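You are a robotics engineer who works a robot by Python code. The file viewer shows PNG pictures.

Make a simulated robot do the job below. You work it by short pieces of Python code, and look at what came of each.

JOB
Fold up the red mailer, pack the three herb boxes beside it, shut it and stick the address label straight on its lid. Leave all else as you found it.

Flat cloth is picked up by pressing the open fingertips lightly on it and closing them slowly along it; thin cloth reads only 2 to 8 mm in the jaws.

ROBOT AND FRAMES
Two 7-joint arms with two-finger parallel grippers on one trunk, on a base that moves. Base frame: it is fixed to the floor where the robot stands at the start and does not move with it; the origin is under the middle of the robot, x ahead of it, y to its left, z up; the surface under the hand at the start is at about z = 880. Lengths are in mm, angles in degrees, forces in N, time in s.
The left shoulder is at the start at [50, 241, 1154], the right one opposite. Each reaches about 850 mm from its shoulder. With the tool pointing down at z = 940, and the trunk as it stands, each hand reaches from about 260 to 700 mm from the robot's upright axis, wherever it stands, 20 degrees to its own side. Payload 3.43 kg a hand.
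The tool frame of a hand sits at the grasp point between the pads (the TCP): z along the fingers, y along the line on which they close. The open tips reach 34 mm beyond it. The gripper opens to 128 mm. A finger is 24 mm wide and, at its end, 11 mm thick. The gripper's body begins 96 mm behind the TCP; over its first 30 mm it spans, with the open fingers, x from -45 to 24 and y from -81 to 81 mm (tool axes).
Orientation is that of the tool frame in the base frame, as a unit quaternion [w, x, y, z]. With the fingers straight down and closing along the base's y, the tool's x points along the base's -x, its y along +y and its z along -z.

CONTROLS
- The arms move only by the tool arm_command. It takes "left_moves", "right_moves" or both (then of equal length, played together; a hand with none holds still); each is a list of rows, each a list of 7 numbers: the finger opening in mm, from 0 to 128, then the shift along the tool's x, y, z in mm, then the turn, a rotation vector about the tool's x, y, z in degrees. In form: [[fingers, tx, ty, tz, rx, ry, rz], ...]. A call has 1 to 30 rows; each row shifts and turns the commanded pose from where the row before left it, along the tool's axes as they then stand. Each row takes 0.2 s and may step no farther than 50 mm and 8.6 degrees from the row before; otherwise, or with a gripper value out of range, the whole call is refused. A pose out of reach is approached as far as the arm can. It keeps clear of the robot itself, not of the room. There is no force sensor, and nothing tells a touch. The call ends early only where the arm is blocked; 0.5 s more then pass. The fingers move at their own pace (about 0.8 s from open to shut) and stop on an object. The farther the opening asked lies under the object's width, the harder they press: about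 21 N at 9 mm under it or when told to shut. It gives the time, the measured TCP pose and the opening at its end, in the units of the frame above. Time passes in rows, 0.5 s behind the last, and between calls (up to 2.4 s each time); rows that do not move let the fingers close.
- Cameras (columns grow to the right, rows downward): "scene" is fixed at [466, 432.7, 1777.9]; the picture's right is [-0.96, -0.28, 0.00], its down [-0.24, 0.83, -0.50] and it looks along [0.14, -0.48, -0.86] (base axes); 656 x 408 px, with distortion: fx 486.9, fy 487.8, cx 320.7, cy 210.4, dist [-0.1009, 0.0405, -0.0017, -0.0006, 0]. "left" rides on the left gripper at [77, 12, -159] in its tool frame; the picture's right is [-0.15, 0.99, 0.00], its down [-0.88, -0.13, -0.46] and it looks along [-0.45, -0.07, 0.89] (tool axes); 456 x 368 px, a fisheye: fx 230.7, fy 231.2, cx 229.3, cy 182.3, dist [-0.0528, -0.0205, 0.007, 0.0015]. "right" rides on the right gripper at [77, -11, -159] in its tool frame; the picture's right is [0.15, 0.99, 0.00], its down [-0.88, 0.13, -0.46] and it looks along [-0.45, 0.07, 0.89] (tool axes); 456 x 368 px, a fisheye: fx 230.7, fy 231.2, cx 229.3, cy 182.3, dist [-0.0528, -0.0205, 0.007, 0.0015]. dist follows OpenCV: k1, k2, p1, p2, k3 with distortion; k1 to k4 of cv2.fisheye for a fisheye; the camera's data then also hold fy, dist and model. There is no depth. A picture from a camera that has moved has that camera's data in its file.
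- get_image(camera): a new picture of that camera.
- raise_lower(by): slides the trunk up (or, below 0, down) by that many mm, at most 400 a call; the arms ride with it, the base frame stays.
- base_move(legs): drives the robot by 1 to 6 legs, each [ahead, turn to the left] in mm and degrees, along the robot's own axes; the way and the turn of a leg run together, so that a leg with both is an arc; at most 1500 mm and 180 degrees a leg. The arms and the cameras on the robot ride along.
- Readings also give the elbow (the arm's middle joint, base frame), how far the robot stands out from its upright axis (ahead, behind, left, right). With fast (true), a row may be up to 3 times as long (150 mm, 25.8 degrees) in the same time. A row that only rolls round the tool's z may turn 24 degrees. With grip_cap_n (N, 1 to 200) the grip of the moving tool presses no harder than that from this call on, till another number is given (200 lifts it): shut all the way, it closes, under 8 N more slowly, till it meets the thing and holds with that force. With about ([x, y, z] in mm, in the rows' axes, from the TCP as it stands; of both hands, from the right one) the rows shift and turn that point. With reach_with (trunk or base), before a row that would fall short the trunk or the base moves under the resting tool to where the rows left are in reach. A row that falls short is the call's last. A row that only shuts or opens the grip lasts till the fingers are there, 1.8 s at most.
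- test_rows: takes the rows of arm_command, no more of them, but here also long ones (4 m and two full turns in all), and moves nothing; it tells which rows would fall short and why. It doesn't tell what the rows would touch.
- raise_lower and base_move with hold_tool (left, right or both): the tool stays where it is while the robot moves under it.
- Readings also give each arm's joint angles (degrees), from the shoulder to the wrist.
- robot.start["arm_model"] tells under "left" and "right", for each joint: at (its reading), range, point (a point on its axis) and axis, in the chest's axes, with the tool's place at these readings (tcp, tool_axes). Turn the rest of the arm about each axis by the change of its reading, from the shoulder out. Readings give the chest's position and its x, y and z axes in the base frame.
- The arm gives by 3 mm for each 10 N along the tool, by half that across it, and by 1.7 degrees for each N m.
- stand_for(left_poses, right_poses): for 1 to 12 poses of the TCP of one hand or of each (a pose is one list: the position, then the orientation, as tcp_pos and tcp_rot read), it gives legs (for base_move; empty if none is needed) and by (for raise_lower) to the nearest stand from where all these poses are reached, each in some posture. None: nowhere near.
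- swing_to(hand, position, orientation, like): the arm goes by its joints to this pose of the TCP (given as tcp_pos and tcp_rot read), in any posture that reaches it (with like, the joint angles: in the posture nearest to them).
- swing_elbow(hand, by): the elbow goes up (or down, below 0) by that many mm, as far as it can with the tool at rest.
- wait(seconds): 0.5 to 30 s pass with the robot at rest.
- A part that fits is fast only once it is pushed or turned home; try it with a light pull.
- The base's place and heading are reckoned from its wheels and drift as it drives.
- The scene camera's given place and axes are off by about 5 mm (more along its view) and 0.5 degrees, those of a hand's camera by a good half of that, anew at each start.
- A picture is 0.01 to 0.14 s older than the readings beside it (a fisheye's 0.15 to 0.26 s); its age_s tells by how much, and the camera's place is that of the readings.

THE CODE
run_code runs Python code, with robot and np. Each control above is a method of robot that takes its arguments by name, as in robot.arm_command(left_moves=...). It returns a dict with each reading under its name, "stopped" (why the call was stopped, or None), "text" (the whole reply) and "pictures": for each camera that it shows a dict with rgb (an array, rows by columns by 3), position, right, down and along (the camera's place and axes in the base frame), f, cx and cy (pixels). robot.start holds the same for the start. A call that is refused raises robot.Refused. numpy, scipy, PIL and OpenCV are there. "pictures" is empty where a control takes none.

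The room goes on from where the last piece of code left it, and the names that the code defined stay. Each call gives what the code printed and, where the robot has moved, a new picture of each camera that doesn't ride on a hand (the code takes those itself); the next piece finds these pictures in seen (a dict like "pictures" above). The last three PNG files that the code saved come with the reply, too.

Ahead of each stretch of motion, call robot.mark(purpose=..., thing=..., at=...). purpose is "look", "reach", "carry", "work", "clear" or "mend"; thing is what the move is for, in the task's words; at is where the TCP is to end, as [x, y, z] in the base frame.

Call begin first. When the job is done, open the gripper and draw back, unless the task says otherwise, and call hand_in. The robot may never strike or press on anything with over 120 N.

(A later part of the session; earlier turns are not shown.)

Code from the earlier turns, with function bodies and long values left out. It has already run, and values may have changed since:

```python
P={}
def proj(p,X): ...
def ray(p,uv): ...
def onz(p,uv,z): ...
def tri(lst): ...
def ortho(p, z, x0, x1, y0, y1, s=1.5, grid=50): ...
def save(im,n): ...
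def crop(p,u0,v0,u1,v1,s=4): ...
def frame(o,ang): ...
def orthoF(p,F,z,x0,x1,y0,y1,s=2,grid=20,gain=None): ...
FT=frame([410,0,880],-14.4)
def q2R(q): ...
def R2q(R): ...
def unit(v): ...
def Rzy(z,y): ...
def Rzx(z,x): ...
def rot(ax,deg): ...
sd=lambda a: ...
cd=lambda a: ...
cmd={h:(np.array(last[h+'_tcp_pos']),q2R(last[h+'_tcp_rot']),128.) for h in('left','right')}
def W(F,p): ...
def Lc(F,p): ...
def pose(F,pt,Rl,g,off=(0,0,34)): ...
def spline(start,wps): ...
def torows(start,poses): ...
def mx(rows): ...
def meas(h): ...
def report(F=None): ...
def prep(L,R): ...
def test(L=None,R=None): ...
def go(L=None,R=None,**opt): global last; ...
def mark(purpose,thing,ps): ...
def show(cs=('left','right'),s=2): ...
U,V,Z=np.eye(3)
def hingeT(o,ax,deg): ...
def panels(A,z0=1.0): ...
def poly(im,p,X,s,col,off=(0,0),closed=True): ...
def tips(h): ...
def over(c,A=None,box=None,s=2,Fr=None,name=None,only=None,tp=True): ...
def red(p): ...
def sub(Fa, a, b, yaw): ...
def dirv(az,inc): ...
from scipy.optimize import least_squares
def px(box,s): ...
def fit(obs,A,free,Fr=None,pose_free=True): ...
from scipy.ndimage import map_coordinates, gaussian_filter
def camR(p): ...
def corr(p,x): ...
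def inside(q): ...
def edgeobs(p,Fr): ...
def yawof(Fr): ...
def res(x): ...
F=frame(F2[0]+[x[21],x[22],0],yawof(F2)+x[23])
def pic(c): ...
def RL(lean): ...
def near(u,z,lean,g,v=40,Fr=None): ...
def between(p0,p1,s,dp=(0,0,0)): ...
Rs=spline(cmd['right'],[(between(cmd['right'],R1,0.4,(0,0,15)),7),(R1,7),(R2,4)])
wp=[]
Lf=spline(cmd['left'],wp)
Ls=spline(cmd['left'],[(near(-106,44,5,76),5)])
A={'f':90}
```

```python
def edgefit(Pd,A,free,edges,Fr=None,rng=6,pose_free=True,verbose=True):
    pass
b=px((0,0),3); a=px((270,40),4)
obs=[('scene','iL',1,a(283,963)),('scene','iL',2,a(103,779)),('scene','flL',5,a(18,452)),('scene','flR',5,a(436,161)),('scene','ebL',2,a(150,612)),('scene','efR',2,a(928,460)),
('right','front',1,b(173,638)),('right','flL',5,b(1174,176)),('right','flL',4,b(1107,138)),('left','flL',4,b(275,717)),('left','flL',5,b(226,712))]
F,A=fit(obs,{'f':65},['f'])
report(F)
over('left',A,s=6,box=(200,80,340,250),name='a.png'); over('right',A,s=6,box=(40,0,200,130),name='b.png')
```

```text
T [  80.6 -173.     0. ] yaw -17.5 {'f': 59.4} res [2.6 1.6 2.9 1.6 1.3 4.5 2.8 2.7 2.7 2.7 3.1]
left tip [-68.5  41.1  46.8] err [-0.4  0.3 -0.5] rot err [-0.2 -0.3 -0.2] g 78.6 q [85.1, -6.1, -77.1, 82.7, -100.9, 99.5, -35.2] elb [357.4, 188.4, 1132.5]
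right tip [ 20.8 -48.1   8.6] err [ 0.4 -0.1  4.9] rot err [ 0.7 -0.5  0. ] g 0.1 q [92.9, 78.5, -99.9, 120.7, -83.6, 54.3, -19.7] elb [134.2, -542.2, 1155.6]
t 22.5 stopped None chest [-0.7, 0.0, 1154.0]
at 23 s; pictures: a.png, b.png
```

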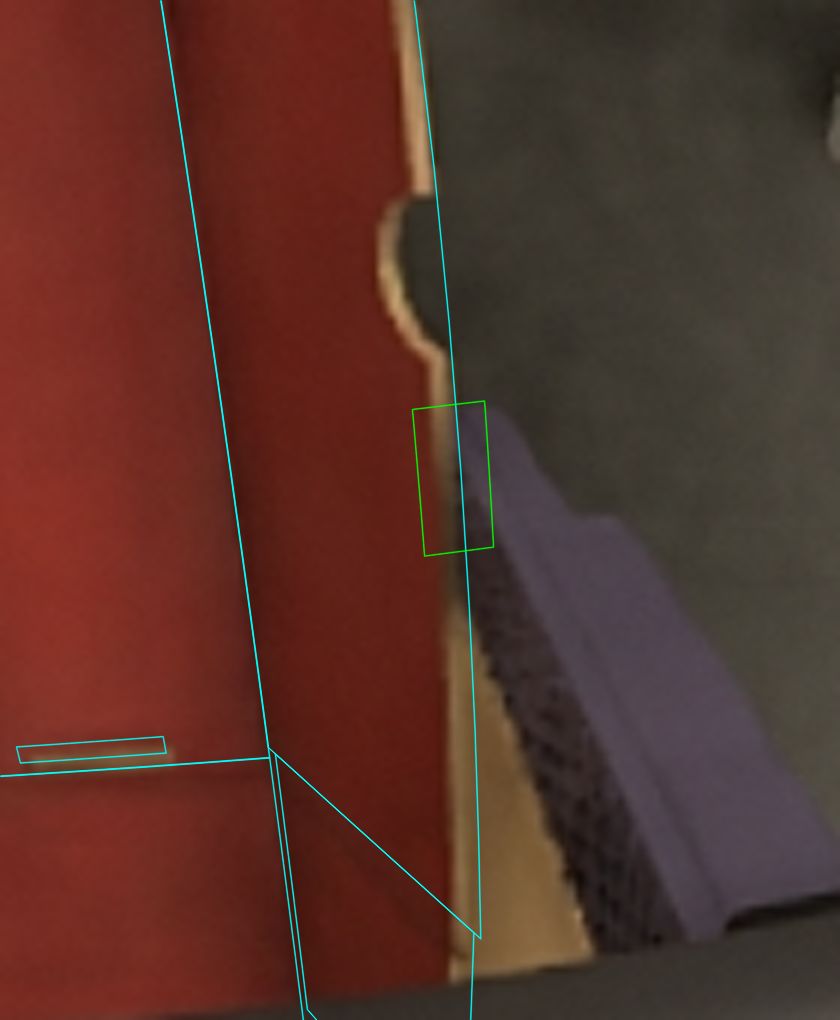

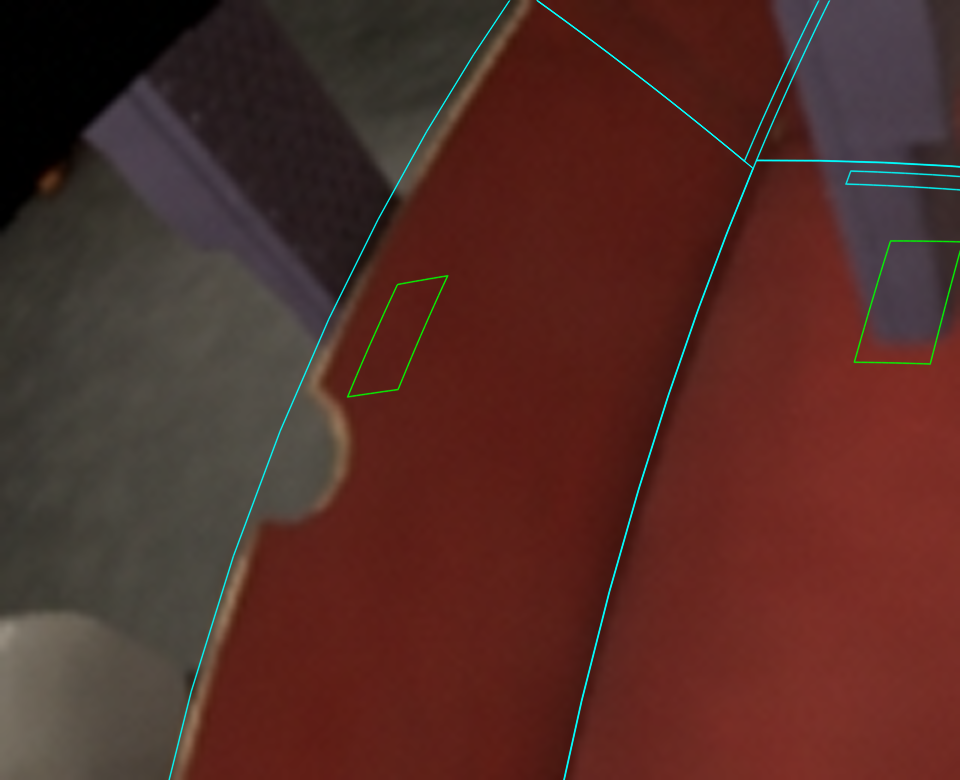

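```python
def onwall(th,r=56,t=2.0): return np.array([-75-r*cd(th)-t*sd(th),1.2+r*sd(th)-t*cd(th)])
wp=[(near(*onwall(95),10,60,v=52),3),(near(*onwall(125),14,50,v=62),3),(near(*onwall(145),15,50,v=62),2),(near(*onwall(160),15,50,v=62),3)]
Ls=spline(cmd['left'],wp)
mark('work','red mailer',Ls)
go(Ls,None); report(F); pic('left');pic('right');pic('scene')
A={'f':160}
over('left',A,s=3,box=(0,0,456,260),name='a.png'); over('right',A,s=3,box=(0,0,456,260),name='b.png');over('scene',A,s=4,box=(270,40,570,300),name='c.png')
```

```text
left tip [-1.1 62.1 38.5] err [-1.9  0.1  9.9] rot err [-0.1  0.5 -0.1] g 50.5 q [85.0, -5.7, -79.3, 76.6, -108.3, 90.0, -41.7] elb [358.6, 192.7, 1132.4]
right tip [ 21.1 -47.7   8.6] err [0.4 0.3 4.9] rot err [ 0.7 -0.9 -0.1] g 0.1 q [92.8, 78.5, -100.0, 120.6, -84.0, 54.0, -19.6] elb [134.2, -542.2, 1155.6]
t 25.2 stopped None chest [-3.1, 1.1, 1155.3]
at 25 s; pictures: scene, a.png, b.png, c.png
```

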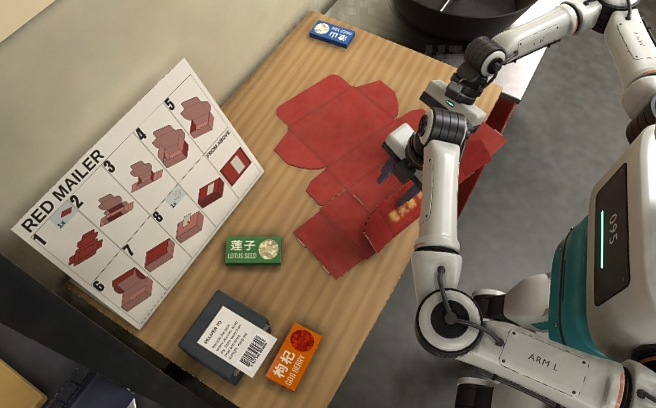

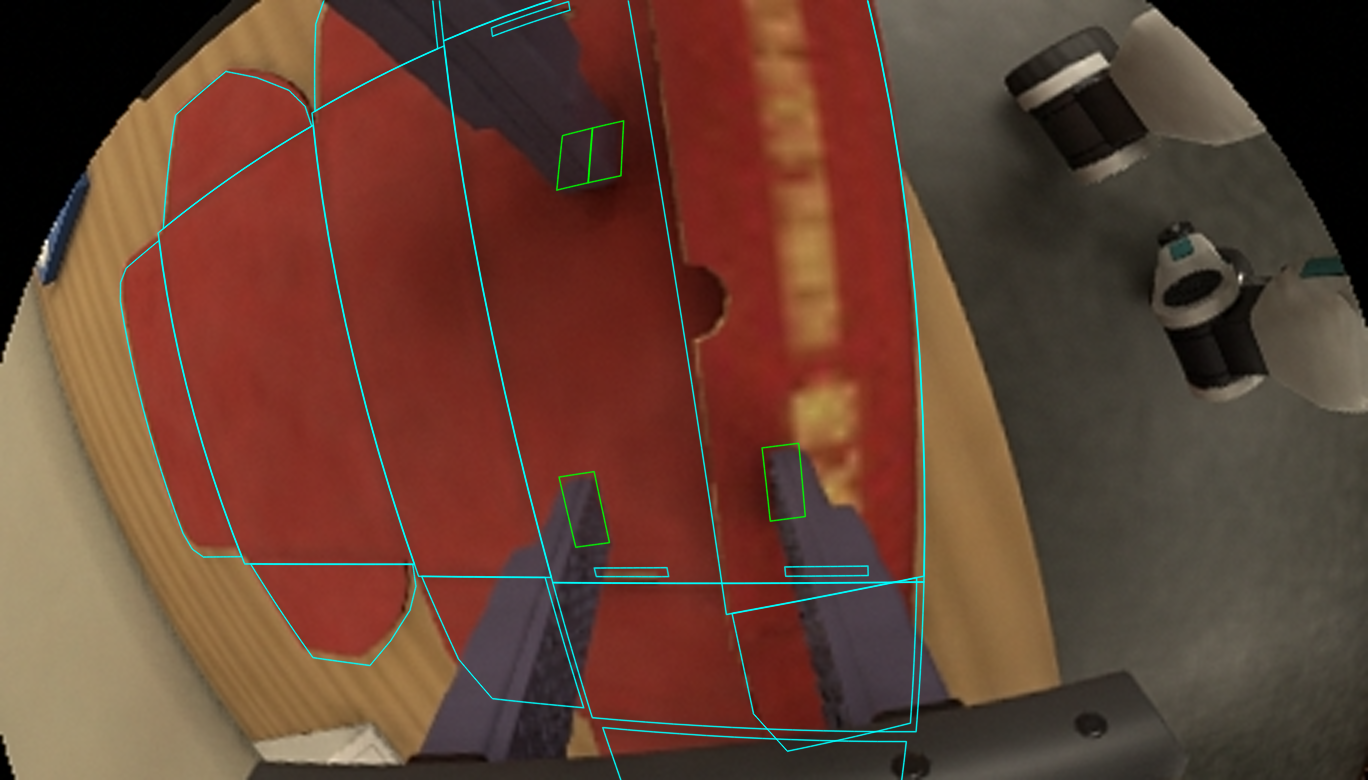

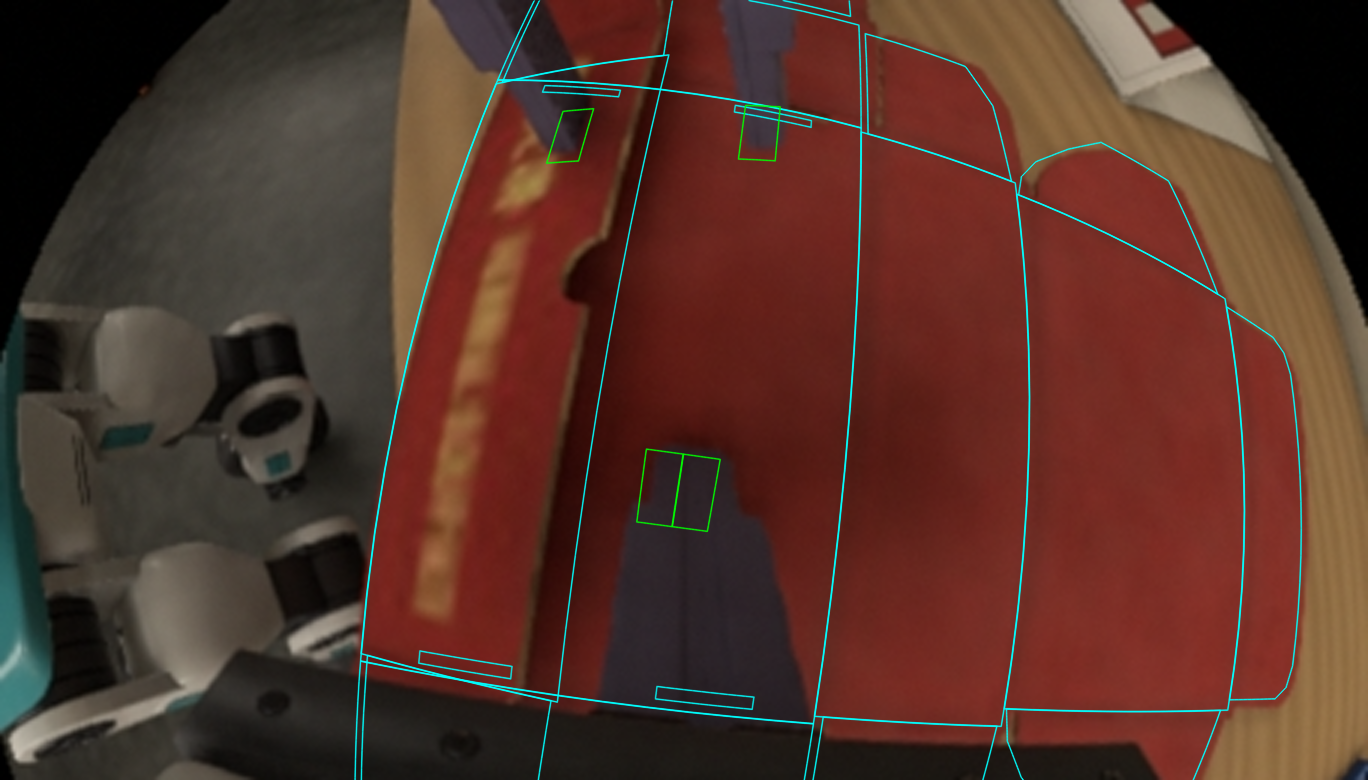

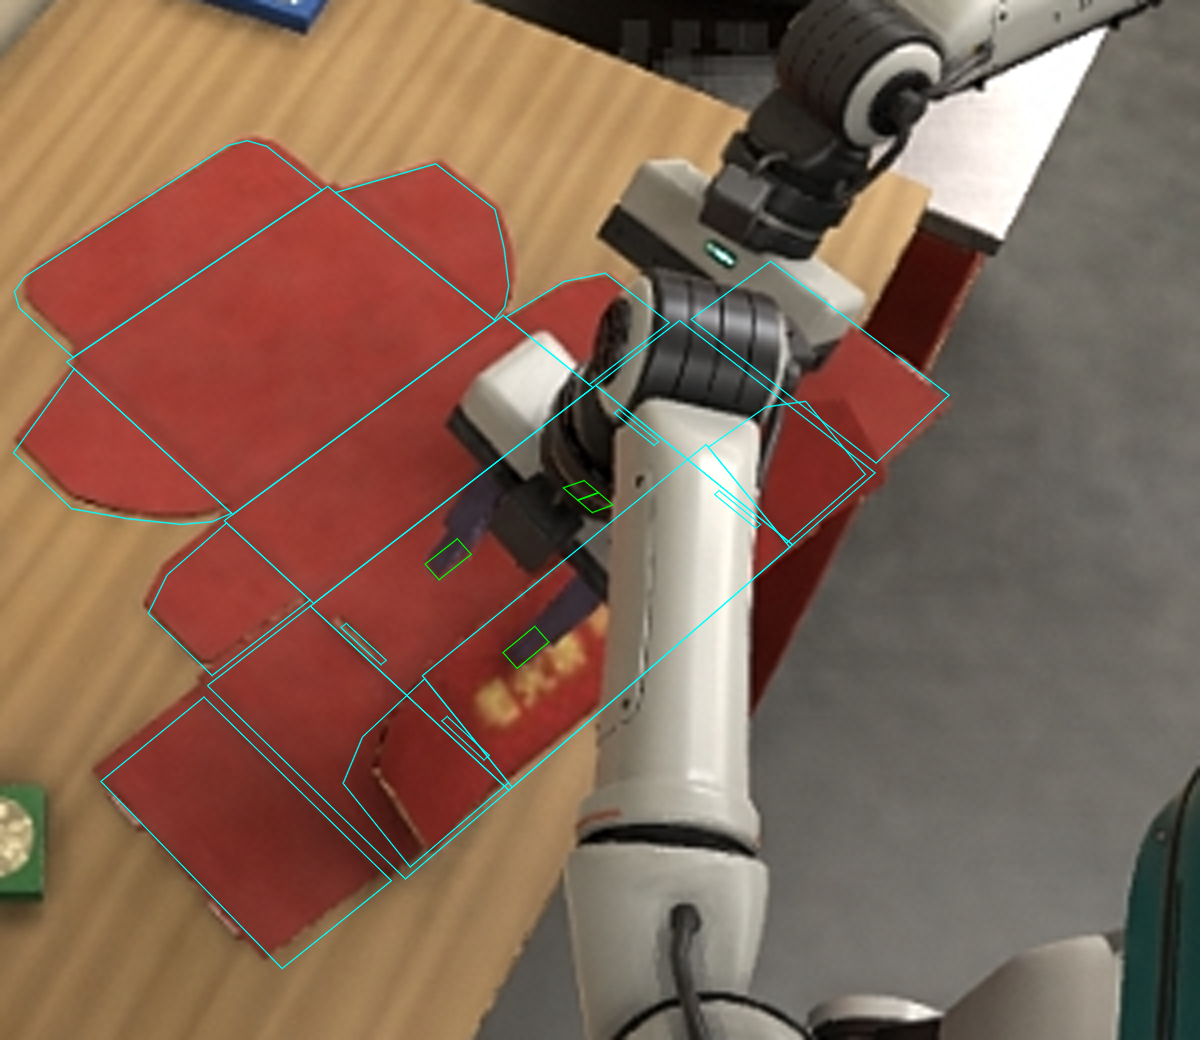

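```python
Ls=spline(cmd['left'],[(near(*onwall(135,r=58),13,56,v=60),2),(near(-72,54,8,70,v=54),3),(near(-122,42,8,84,v=45),4)])
mark('work','red mailer',Ls)
go(Ls,None); report(F); pic('left');pic('right');pic('scene')
A={'f':75}
over('left',A,s=3,box=(0,0,456,260),name='a.png'); over('right',A,s=3,box=(0,0,456,260),name='b.png');over('scene',A,s=4,box=(270,40,570,300),name='c.png')
```

```text
left tip [-81.6  43.4  47.9] err [-1.4 -1.7 -0. ] rot err [ 0.1 -0.3 -0.2] g 84.2 q [84.7, -2.8, -77.2, 90.4, -102.4, 98.9, -31.5] elb [356.6, 207.7, 1127.8]
right tip [ 21.1 -47.8   8.5] err [0.6 0.3 4.9] rot err [ 0.6 -0.6  0. ] g 0.1 q [93.0, 78.5, -99.8, 120.7, -83.5, 54.4, -19.6] elb [129.6, -538.0, 1152.8]
t 28.3 stopped None chest [-0.5, 0.3, 1153.2]
at 28 s; pictures: scene, a.png, b.png, c.png
```

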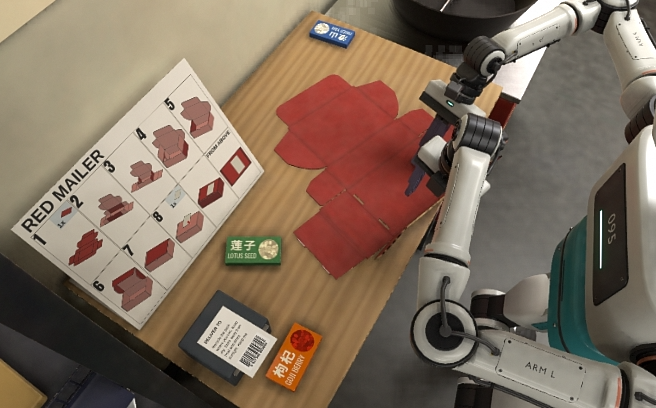

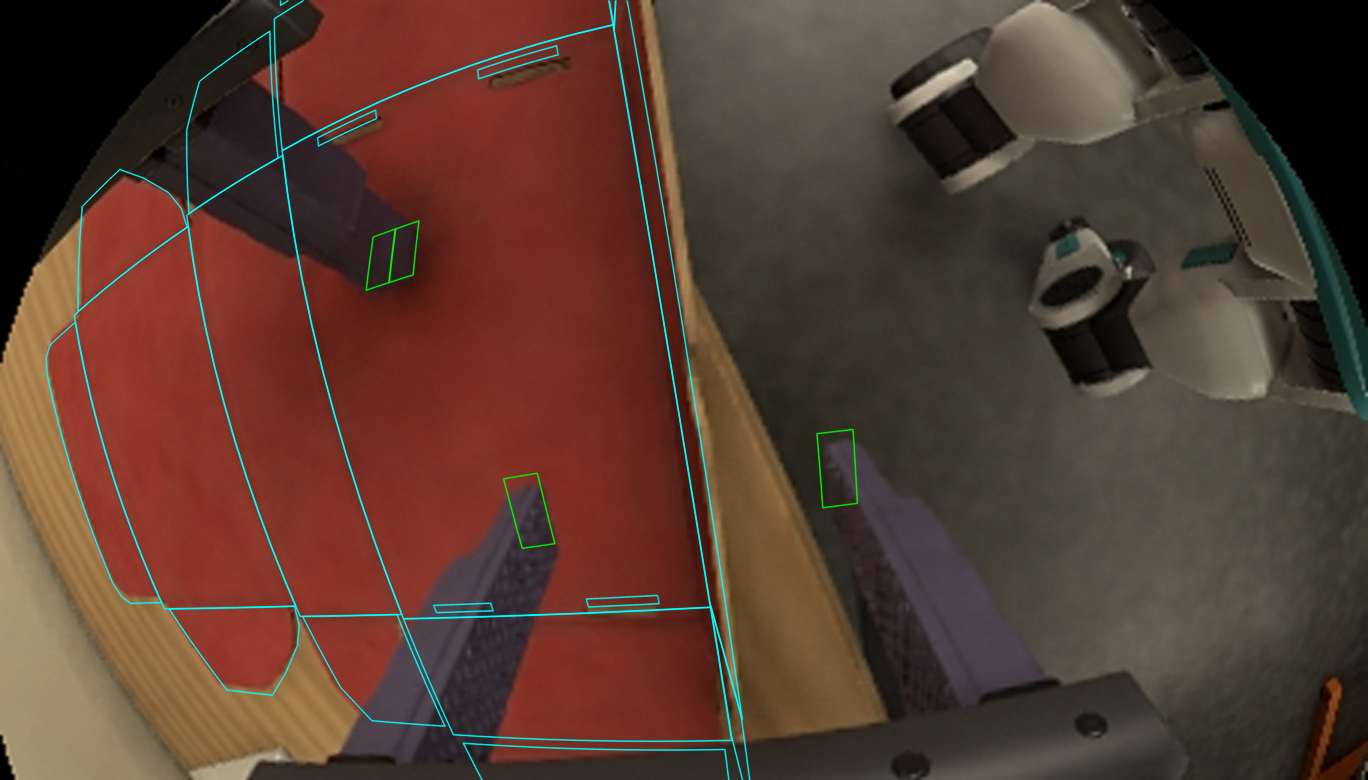

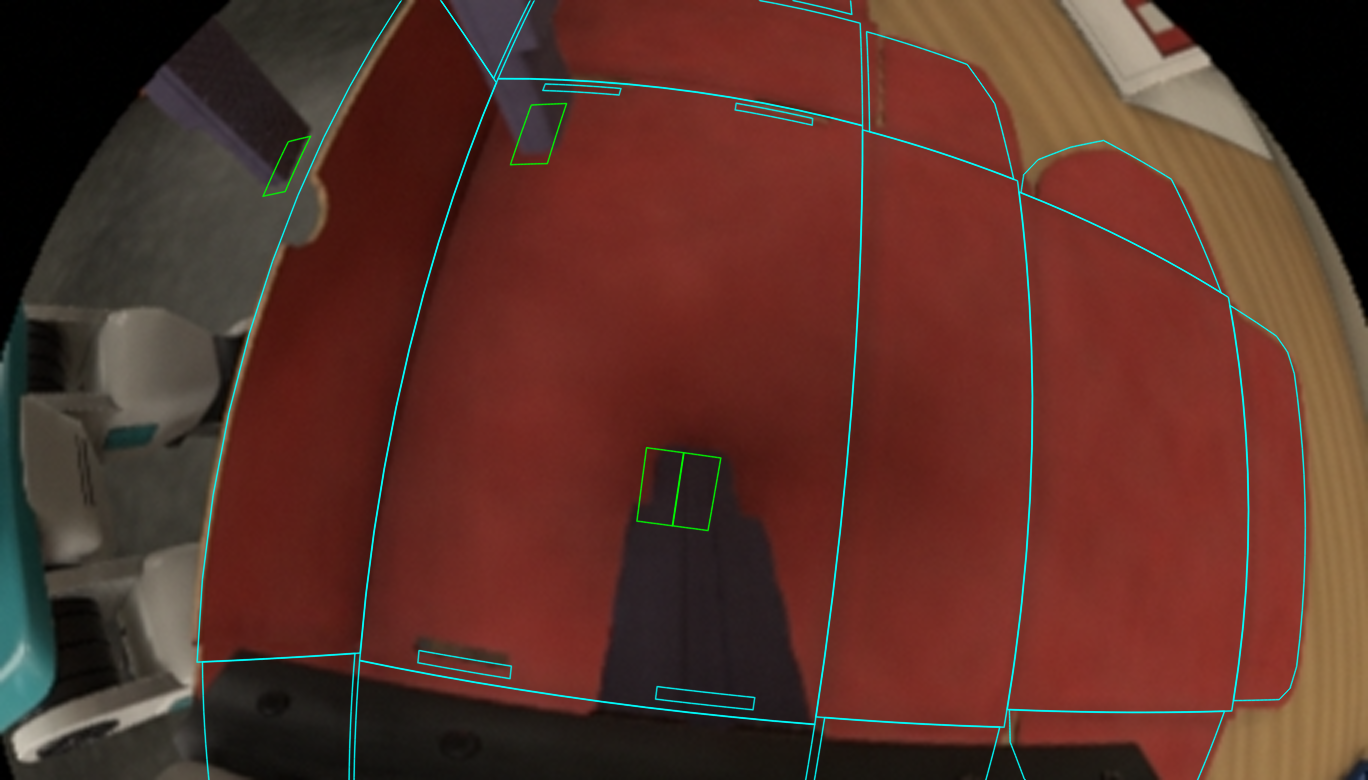

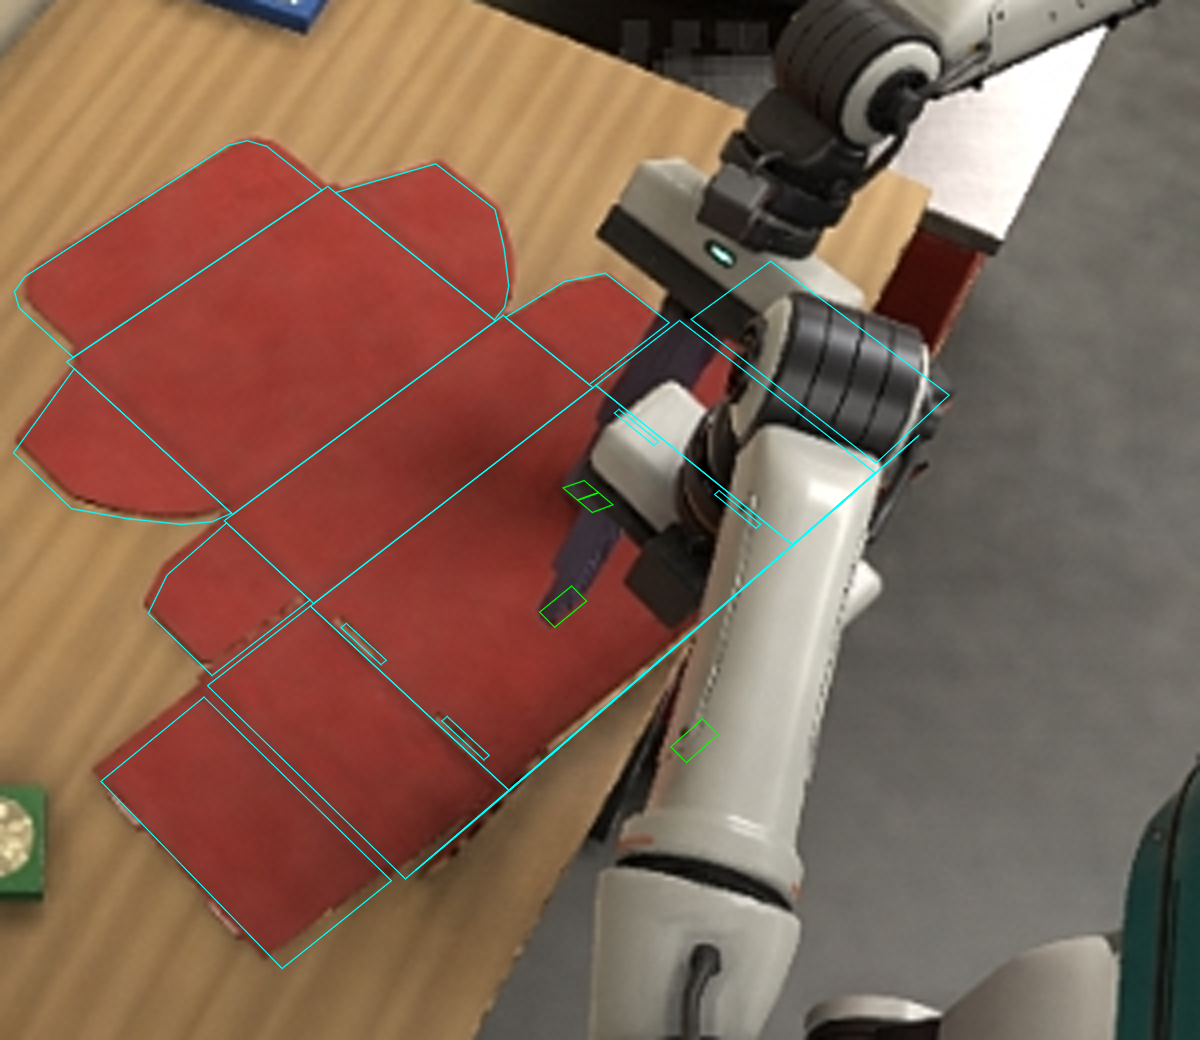

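```python
def isred(c): return (c[...,1]<0.5*c[...,0])&(c[...,2]<0.5*c[...,0])&(c[...,0]>40)
def autofit(A,free,cams=('scene','left','right'),Fr=None,rngs=(10,5,3),pose_free=True,only=None,wood_only=False):
    Fr=Fr or F; A=dict(A)
    for rng in rngs:
        pn=panels(A,z0=1.2); O=[]
        for c in cams:
            p=P[c]; a=p['rgb'].astype(np.float32); H,Wd=a.shape[:2]
            for n,X in pn.items():
                if n.startswith('slot') or n=='base' or (only and n not in only): continue
                Xw=X@Fr[1].T+Fr[0]; cen=Xw.mean(0)
                for i in range(len(X)):
                    j=(i+1)%len(X); Ln=np.linalg.norm(X[j]-X[i])
                    if Ln<20: continue
                    for t in np.linspace(0,1,int(Ln/12)+2)[1:-1]:
                        Y=Xw[i]+(Xw[j]-Xw[i])*t
                        dd=Y-p['position']
                        if dd@p['along']<0.35*np.linalg.norm(dd): continue
                        uv,uv2,uc=proj(p,[Y,Y+unit(Xw[j]-Xw[i]),Y+unit(cen-Y)*3]); tt=unit(uv2-uv); nn=np.array([tt[1],-tt[0]])
                        if nn@(uc-uv)>0: nn=-nn
                        sc=np.linalg.norm(dd)/p['f']; r=max(rng/sc,2)+2
                        d=np.arange(-r,r+.01,.5); q=uv+d[:,None]*nn
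                        if q.min()<1 or q[:,0].max()>Wd-2 or q[:,1].max()>H-2: continue
                        col=np.array([map_coordinates(a[...,k],[q[:,1],q[:,0]],order=1) for k in range(3)]).T
                        i_,o_=col[:2].mean(0),col[-2:].mean(0)
                        wood=0.66<o_[1]/(o_[0]+1)<0.9 and o_[2]/(o_[0]+1)<0.68 and o_[0]>60
                        floor=0.93<o_[1]/(o_[0]+1)<1.1 and o_[2]<o_[1]*1.02 and 30<o_[1]<125
                        if not isred(i_) or not(wood or (floor and not wood_only)): continue
                        f_=col[:,1]; 
                        if o_[1]-i_[1]<15: continue
                        w=(f_-i_[1])/(o_[1]-i_[1]); k=np.where((w[:-1]<.5)&(w[1:]>=.5))[0]
                        if len(k)!=1: continue
                        k=k[0]; e=d[k]+.5*(.5-w[k])/(w[k+1]-w[k]); O.append((c,n,i,j,t,uv+e*nn,nn,sc))
        y0=yawof(Fr)
        def mk(x):
            B=dict(A); B.update(zip(free,x[3:])); return (frame(Fr[0]+[x[0],x[1],0],y0+x[2]) if pose_free else Fr),B
        def res(x):
            Fx,B=mk(x); pn=panels(B,z0=1.2); r=[]
            for c in cams:
                o=[k for k in O if k[0]==c]
                if not o: continue
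                Y=np.array([pn[k[1]][k[2]]*(1-k[4])+pn[k[1]][k[3]]*k[4] for k in o])@Fx[1].T+Fx[0]
                r+=list(((proj(P[c],Y)-np.array([k[5] for k in o]))*np.array([k[6] for k in o])).sum(1)*np.array([k[7] for k in o]))
            return np.r_[r,.02*x[:3],.05*(x[3:]-[A.get(k,0) for k in free])]
        s=least_squares(res,np.r_[0,0,0,[A.get(k,0) for k in free]],loss='cauchy',f_scale=1.5); r=res(s.x); Fr,A=mk(s.x)
    print('T',Lc(FT,Fr[0]),'yaw',round(yawof(Fr)+14.4,1),{k:round(float(A[k]),1) for k in free},'n',len(O),'med',round(float(np.median(np.abs(r))),2))
    return Fr,A
F,A=autofit({'f':75},['f'])
report(F)
def views(A,sb=(270,40,570,300),cams=('left','right','scene'),only=None):
    for c,n in zip(cams,'abc'):
        if c=='scene': over(c,A,s=4,box=sb,name=n+'.png',only=only)
        else: over(c,A,s=3,box=(0,0,456,260),name=n+'.png',only=only)
views(A,cams=('left','right'))
```

```text
T [  83.1 -171.2    0. ] yaw -18.9 {'f': 74.1} n 228 med 1.09
left tip [-84.4  38.9  47.9] err [-1.3 -1.7 -0. ] rot err [ 0.1 -0.3 -0.2] g 84.2 q [84.7, -2.8, -77.2, 90.4, -102.4, 98.9, -31.5] elb [356.6, 207.7, 1127.8]
right tip [ 20.4 -49.8   8.5] err [0.6 0.3 4.9] rot err [ 0.6 -0.6  0. ] g 0.1 q [93.0, 78.5, -99.8, 120.7, -83.5, 54.4, -19.6] elb [129.6, -538.0, 1152.8]
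t 28.3 stopped None chest [-0.5, 0.3, 1153.2]
at 28 s; pictures: a.png, b.png
```

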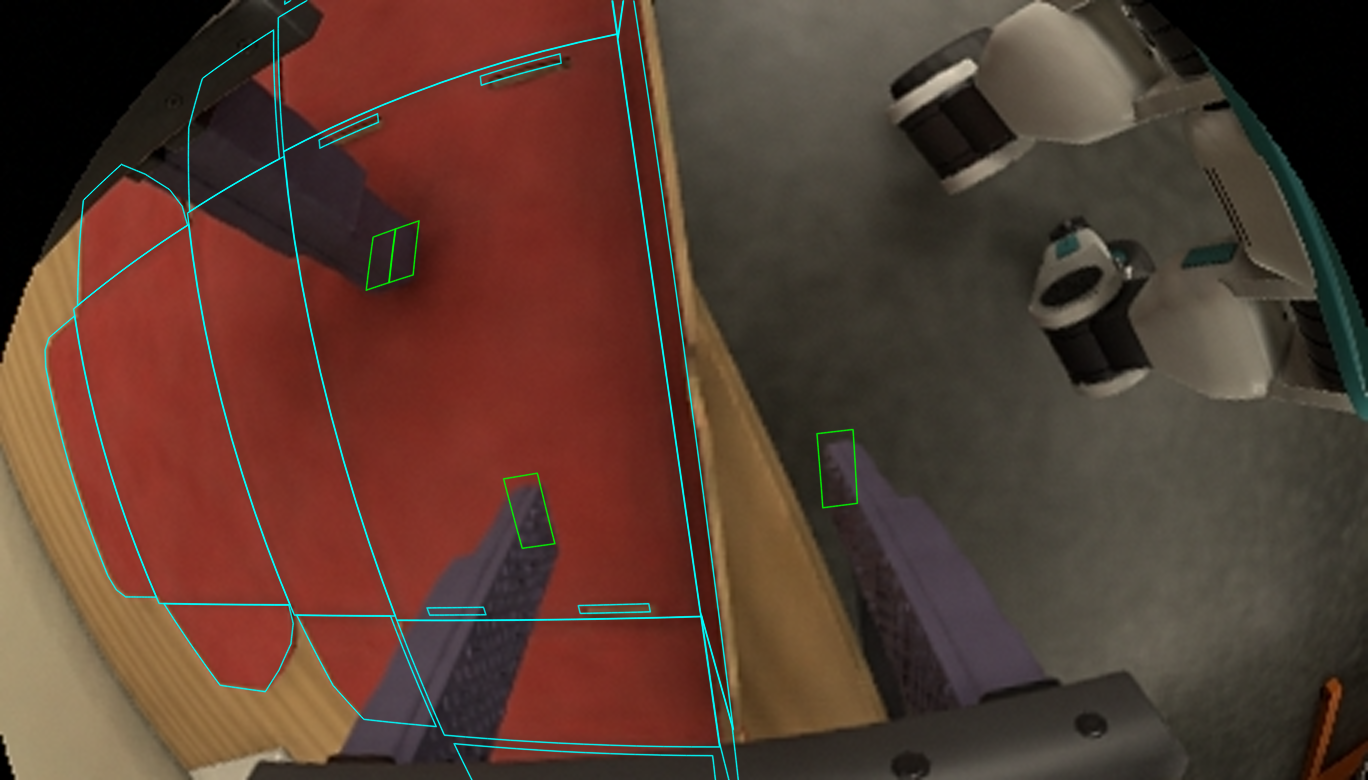

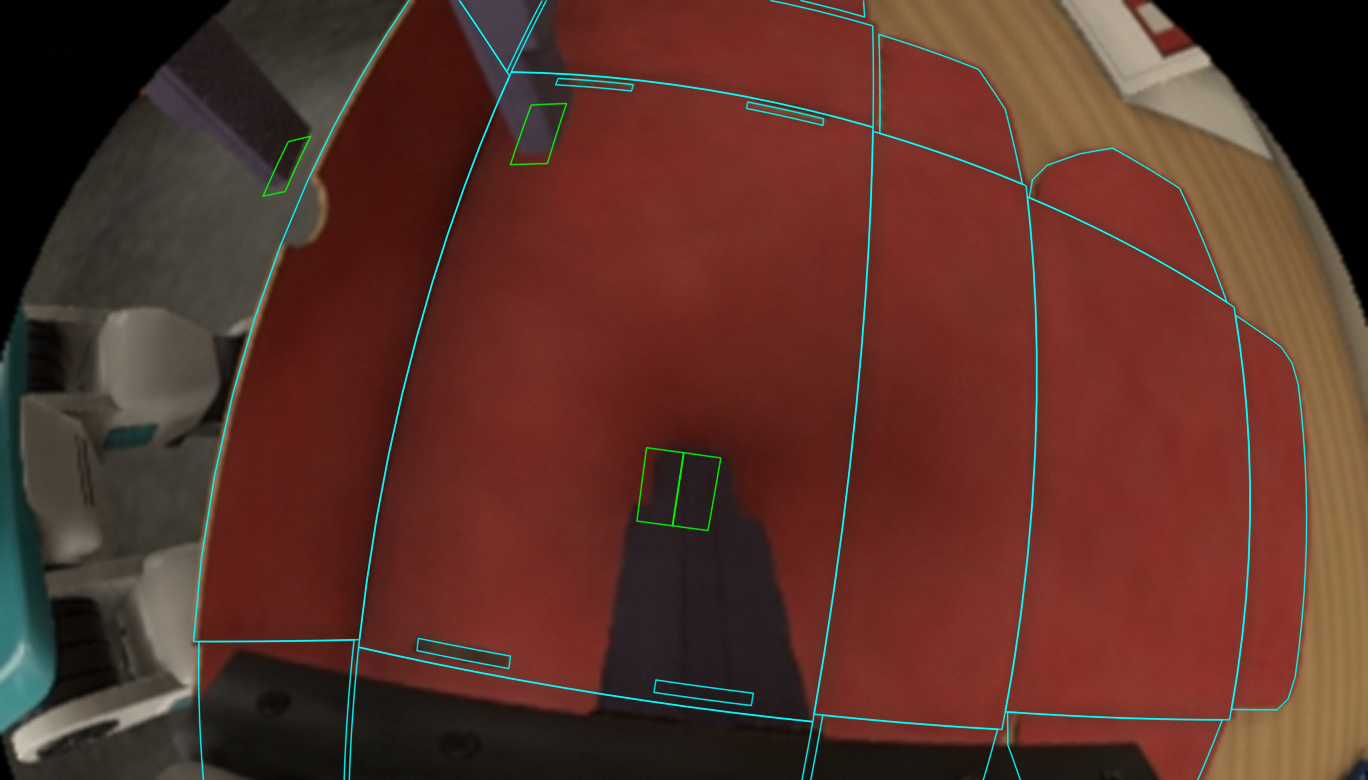

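```python
def pinchF(Fr,g,du=0,dz=0): return pose(Fr,[-84+du,40,30+dz],RL(16),g)
Ls=spline(cmd['left'],[(pinchF(F,30),4)])
Ls+=[pinchF(F,0)]*3
F3=sub(FT,40,-170,0)
Rin=Rzx(dirv(92,25),Z)
Rpre=pose(F3,[160,-212,22],Rin,0)
Rup=(cmd['right'][0]+[0,-5,30],cmd['right'][1],0.)
Rall=spline(cmd['right'],[(Rup,3),(between(Rup,Rpre,0.55,(0,0,30)),7),(Rpre,8)])
c0=Lc(FT,F[0]); y0=yawof(F)+14.4
wp=[(pinchF(sub(FT,c0[0]+(40-c0[0])*s,c0[1]+(-170-c0[1])*s,y0*(1-s)),0),n) for s,n in((.5,5),(1,6))]
Ld=spline(Ls[-1],wp)
test(Ls+Ld,Rall)
mark('reach','red mailer',Ls)
go(Ls,Rall[:7]); report(F)
```

```text
18 {'left_moves': (np.float64(9.0), np.float64(2.8)), 'right_moves': (np.float64(20.7), np.float64(4.2))}
every row is in reach
left tip [-83.   40.7  31.2] err [1.  0.9 1.2] rot err [-0.2 -0.1 -0.2] g 2.6 q [82.4, 1.5, -80.1, 100.6, -110.2, 93.6, -27.3] elb [359.2, 228.1, 1118.8]
right tip [ 64.6 -83.9  47.1] err [-1.   0.1 -1.9] rot err [0.1 0.1 0. ] g 0.1 q [91.8, 84.3, -95.2, 107.5, -61.2, 58.8, -49.0] elb [99.4, -549.5, 1148.8]
t 30.3 stopped None chest [0.0, 0.1, 1153.2]
at 30 s; pictures: scene
```

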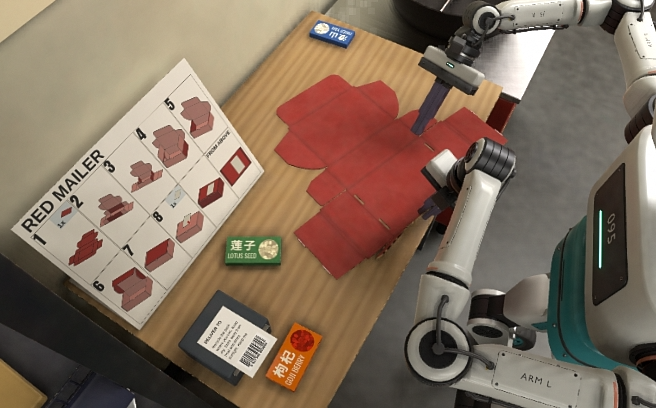

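```python
mark('carry','red mailer',Ld)
go(Ld,Rall[7:]); F=F3; report(F); pic('left');pic('right');pic('scene')
F,A=autofit({'f':74},[])
views(A)
```

```text
left tip [-84.4  39.3  30.8] err [-0.5 -0.6  0.7] rot err [-0.1 -0.2 -0.1] g 2.6 q [86.4, -6.1, -85.6, 106.3, -108.4, 97.4, 5.8] elb [355.9, 187.5, 1142.4]
right tip [ 159.2 -210.    21. ] err [-0.7  2.  -1.1] rot err [0.1 0.  0.2] g 0.1 q [72.6, 58.6, -96.3, 29.9, -15.3, 97.9, -114.4] elb [220.9, -496.6, 1108.5]
t 33.0 stopped None chest [0.7, -0.1, 1158.9]
T [  39.1 -170.9    0. ] yaw -0.2 {} n 282 med 0.93
at 33 s; pictures: scene, a.png, b.png, c.png
```

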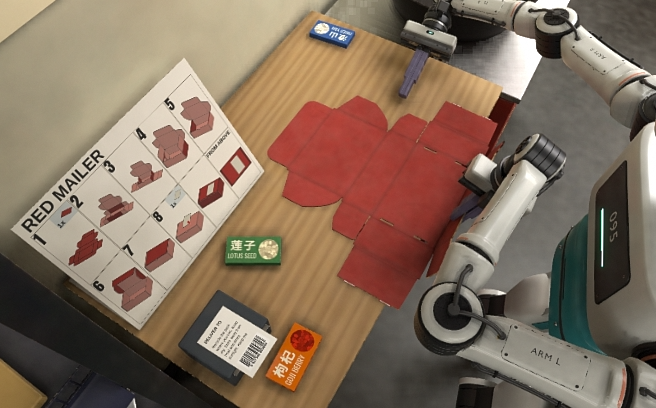

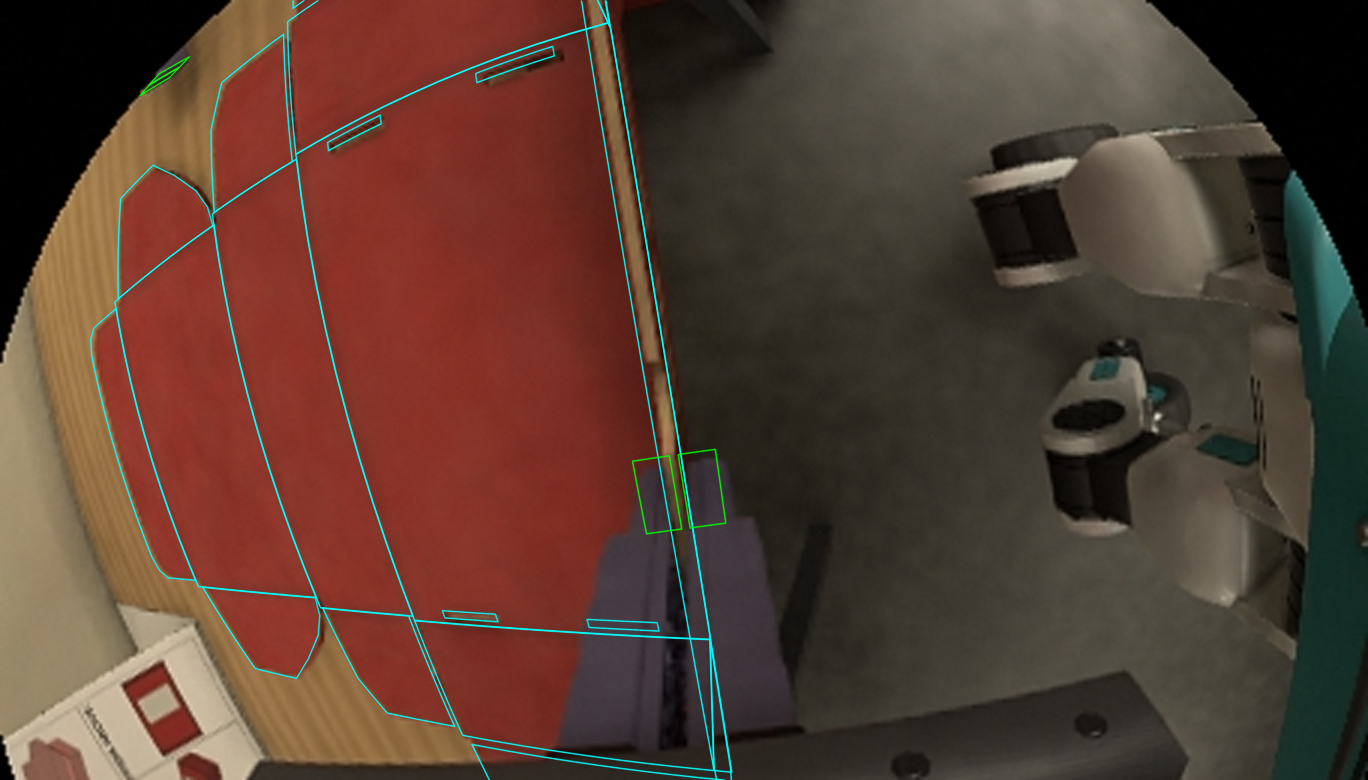

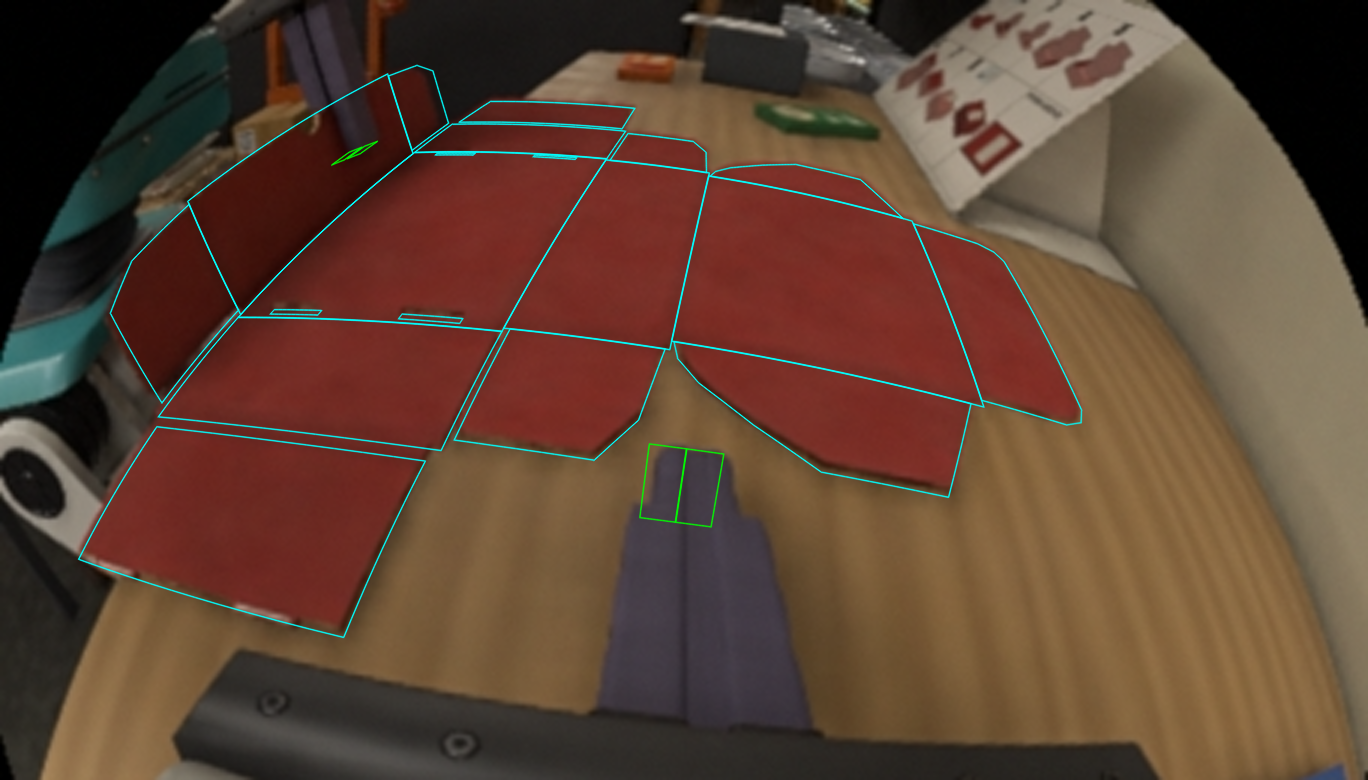

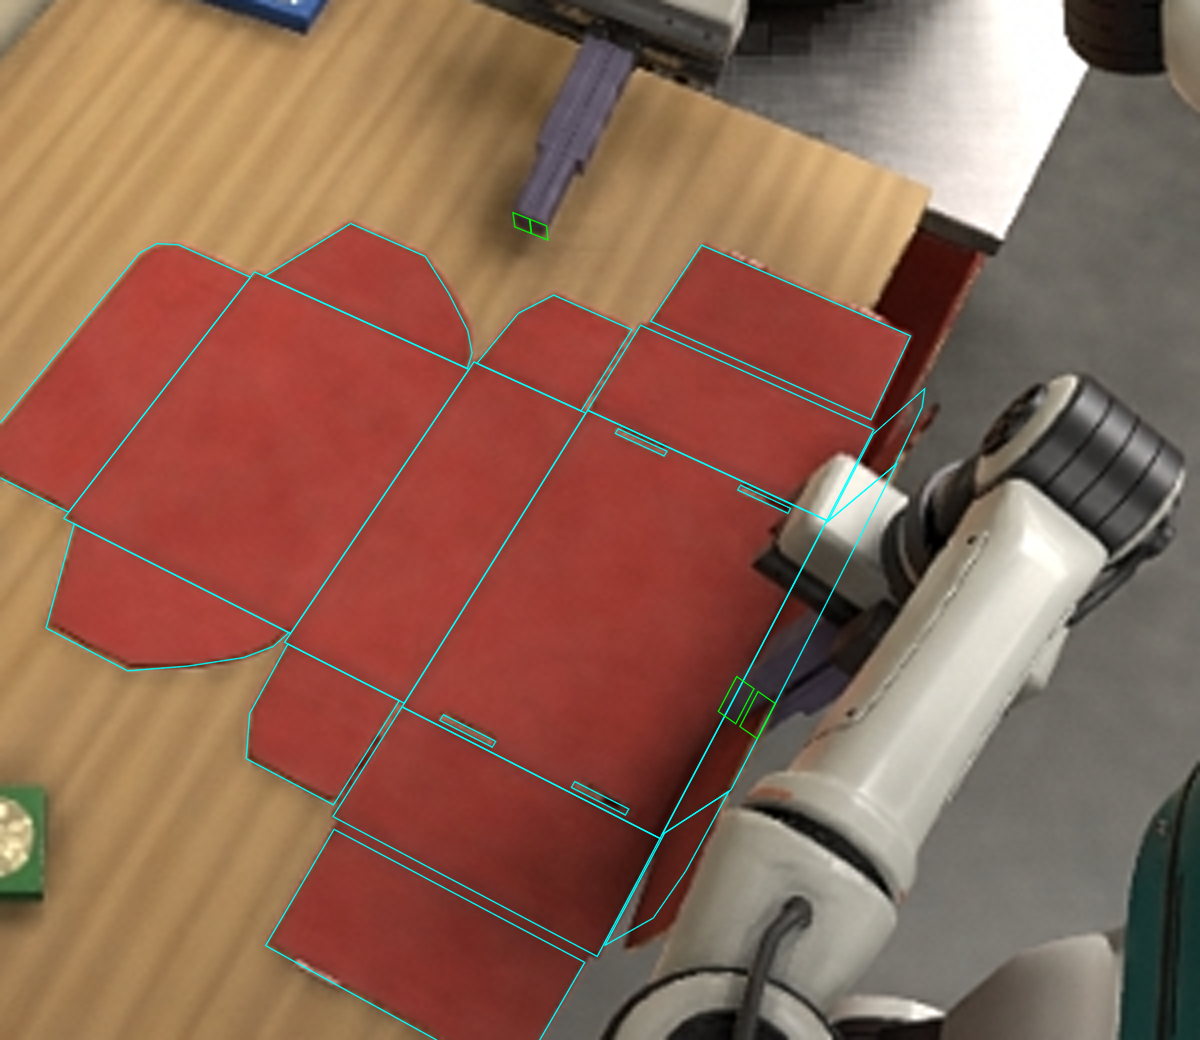

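```python
Llevel=cmd['left']
def shift(p,d,Fr=None,g=None): return (p[0]+(Fr or F)[1]@np.array(d,float),p[1],p[2] if g is None else float(g))
Ls=spline(cmd['left'],[(shift(Llevel,[1,0,-8]),3),(shift(Llevel,[3.5,0,-15]),3)])
mark('work','red mailer',Ls)
go(Ls,None); report(F); pic('left');pic('right');pic('scene')
def tiltF(Fr,al,u0=-38):
    R=rot(-V,al); return (W(Fr,np.array([u0,0,0])-R@np.array([u0,0,0])),Fr[1]@R)
over('right',{'f':99,'b':-19,'lid':-9},s=3,box=(0,0,456,260),name='a.png',Fr=tiltF(F,25))
over('scene',{'f':99,'b':-19,'lid':-9},s=4,box=(250,40,550,300),name='b.png',Fr=tiltF(F,25))
```

```text
left tip [-82.   41.4  16.9] err [-2.3  0.8  1.9] rot err [ 0.  -0.2 -0.2] g 2.6 q [85.3, -6.0, -87.2, 105.7, -109.7, 96.1, 5.4] elb [356.1, 189.0, 1135.4]
right tip [ 161.1 -210.3   19.8] err [-0.4  0.3 -2.3] rot err [ 0.1  0.  -0. ] g 0.1 q [72.7, 58.8, -96.3, 30.3, -15.4, 97.7, -114.3] elb [216.9, -495.0, 1108.0]
t 34.5 stopped None chest [0.4, 0.0, 1158.9]
at 34 s; pictures: scene, a.png, b.png
```

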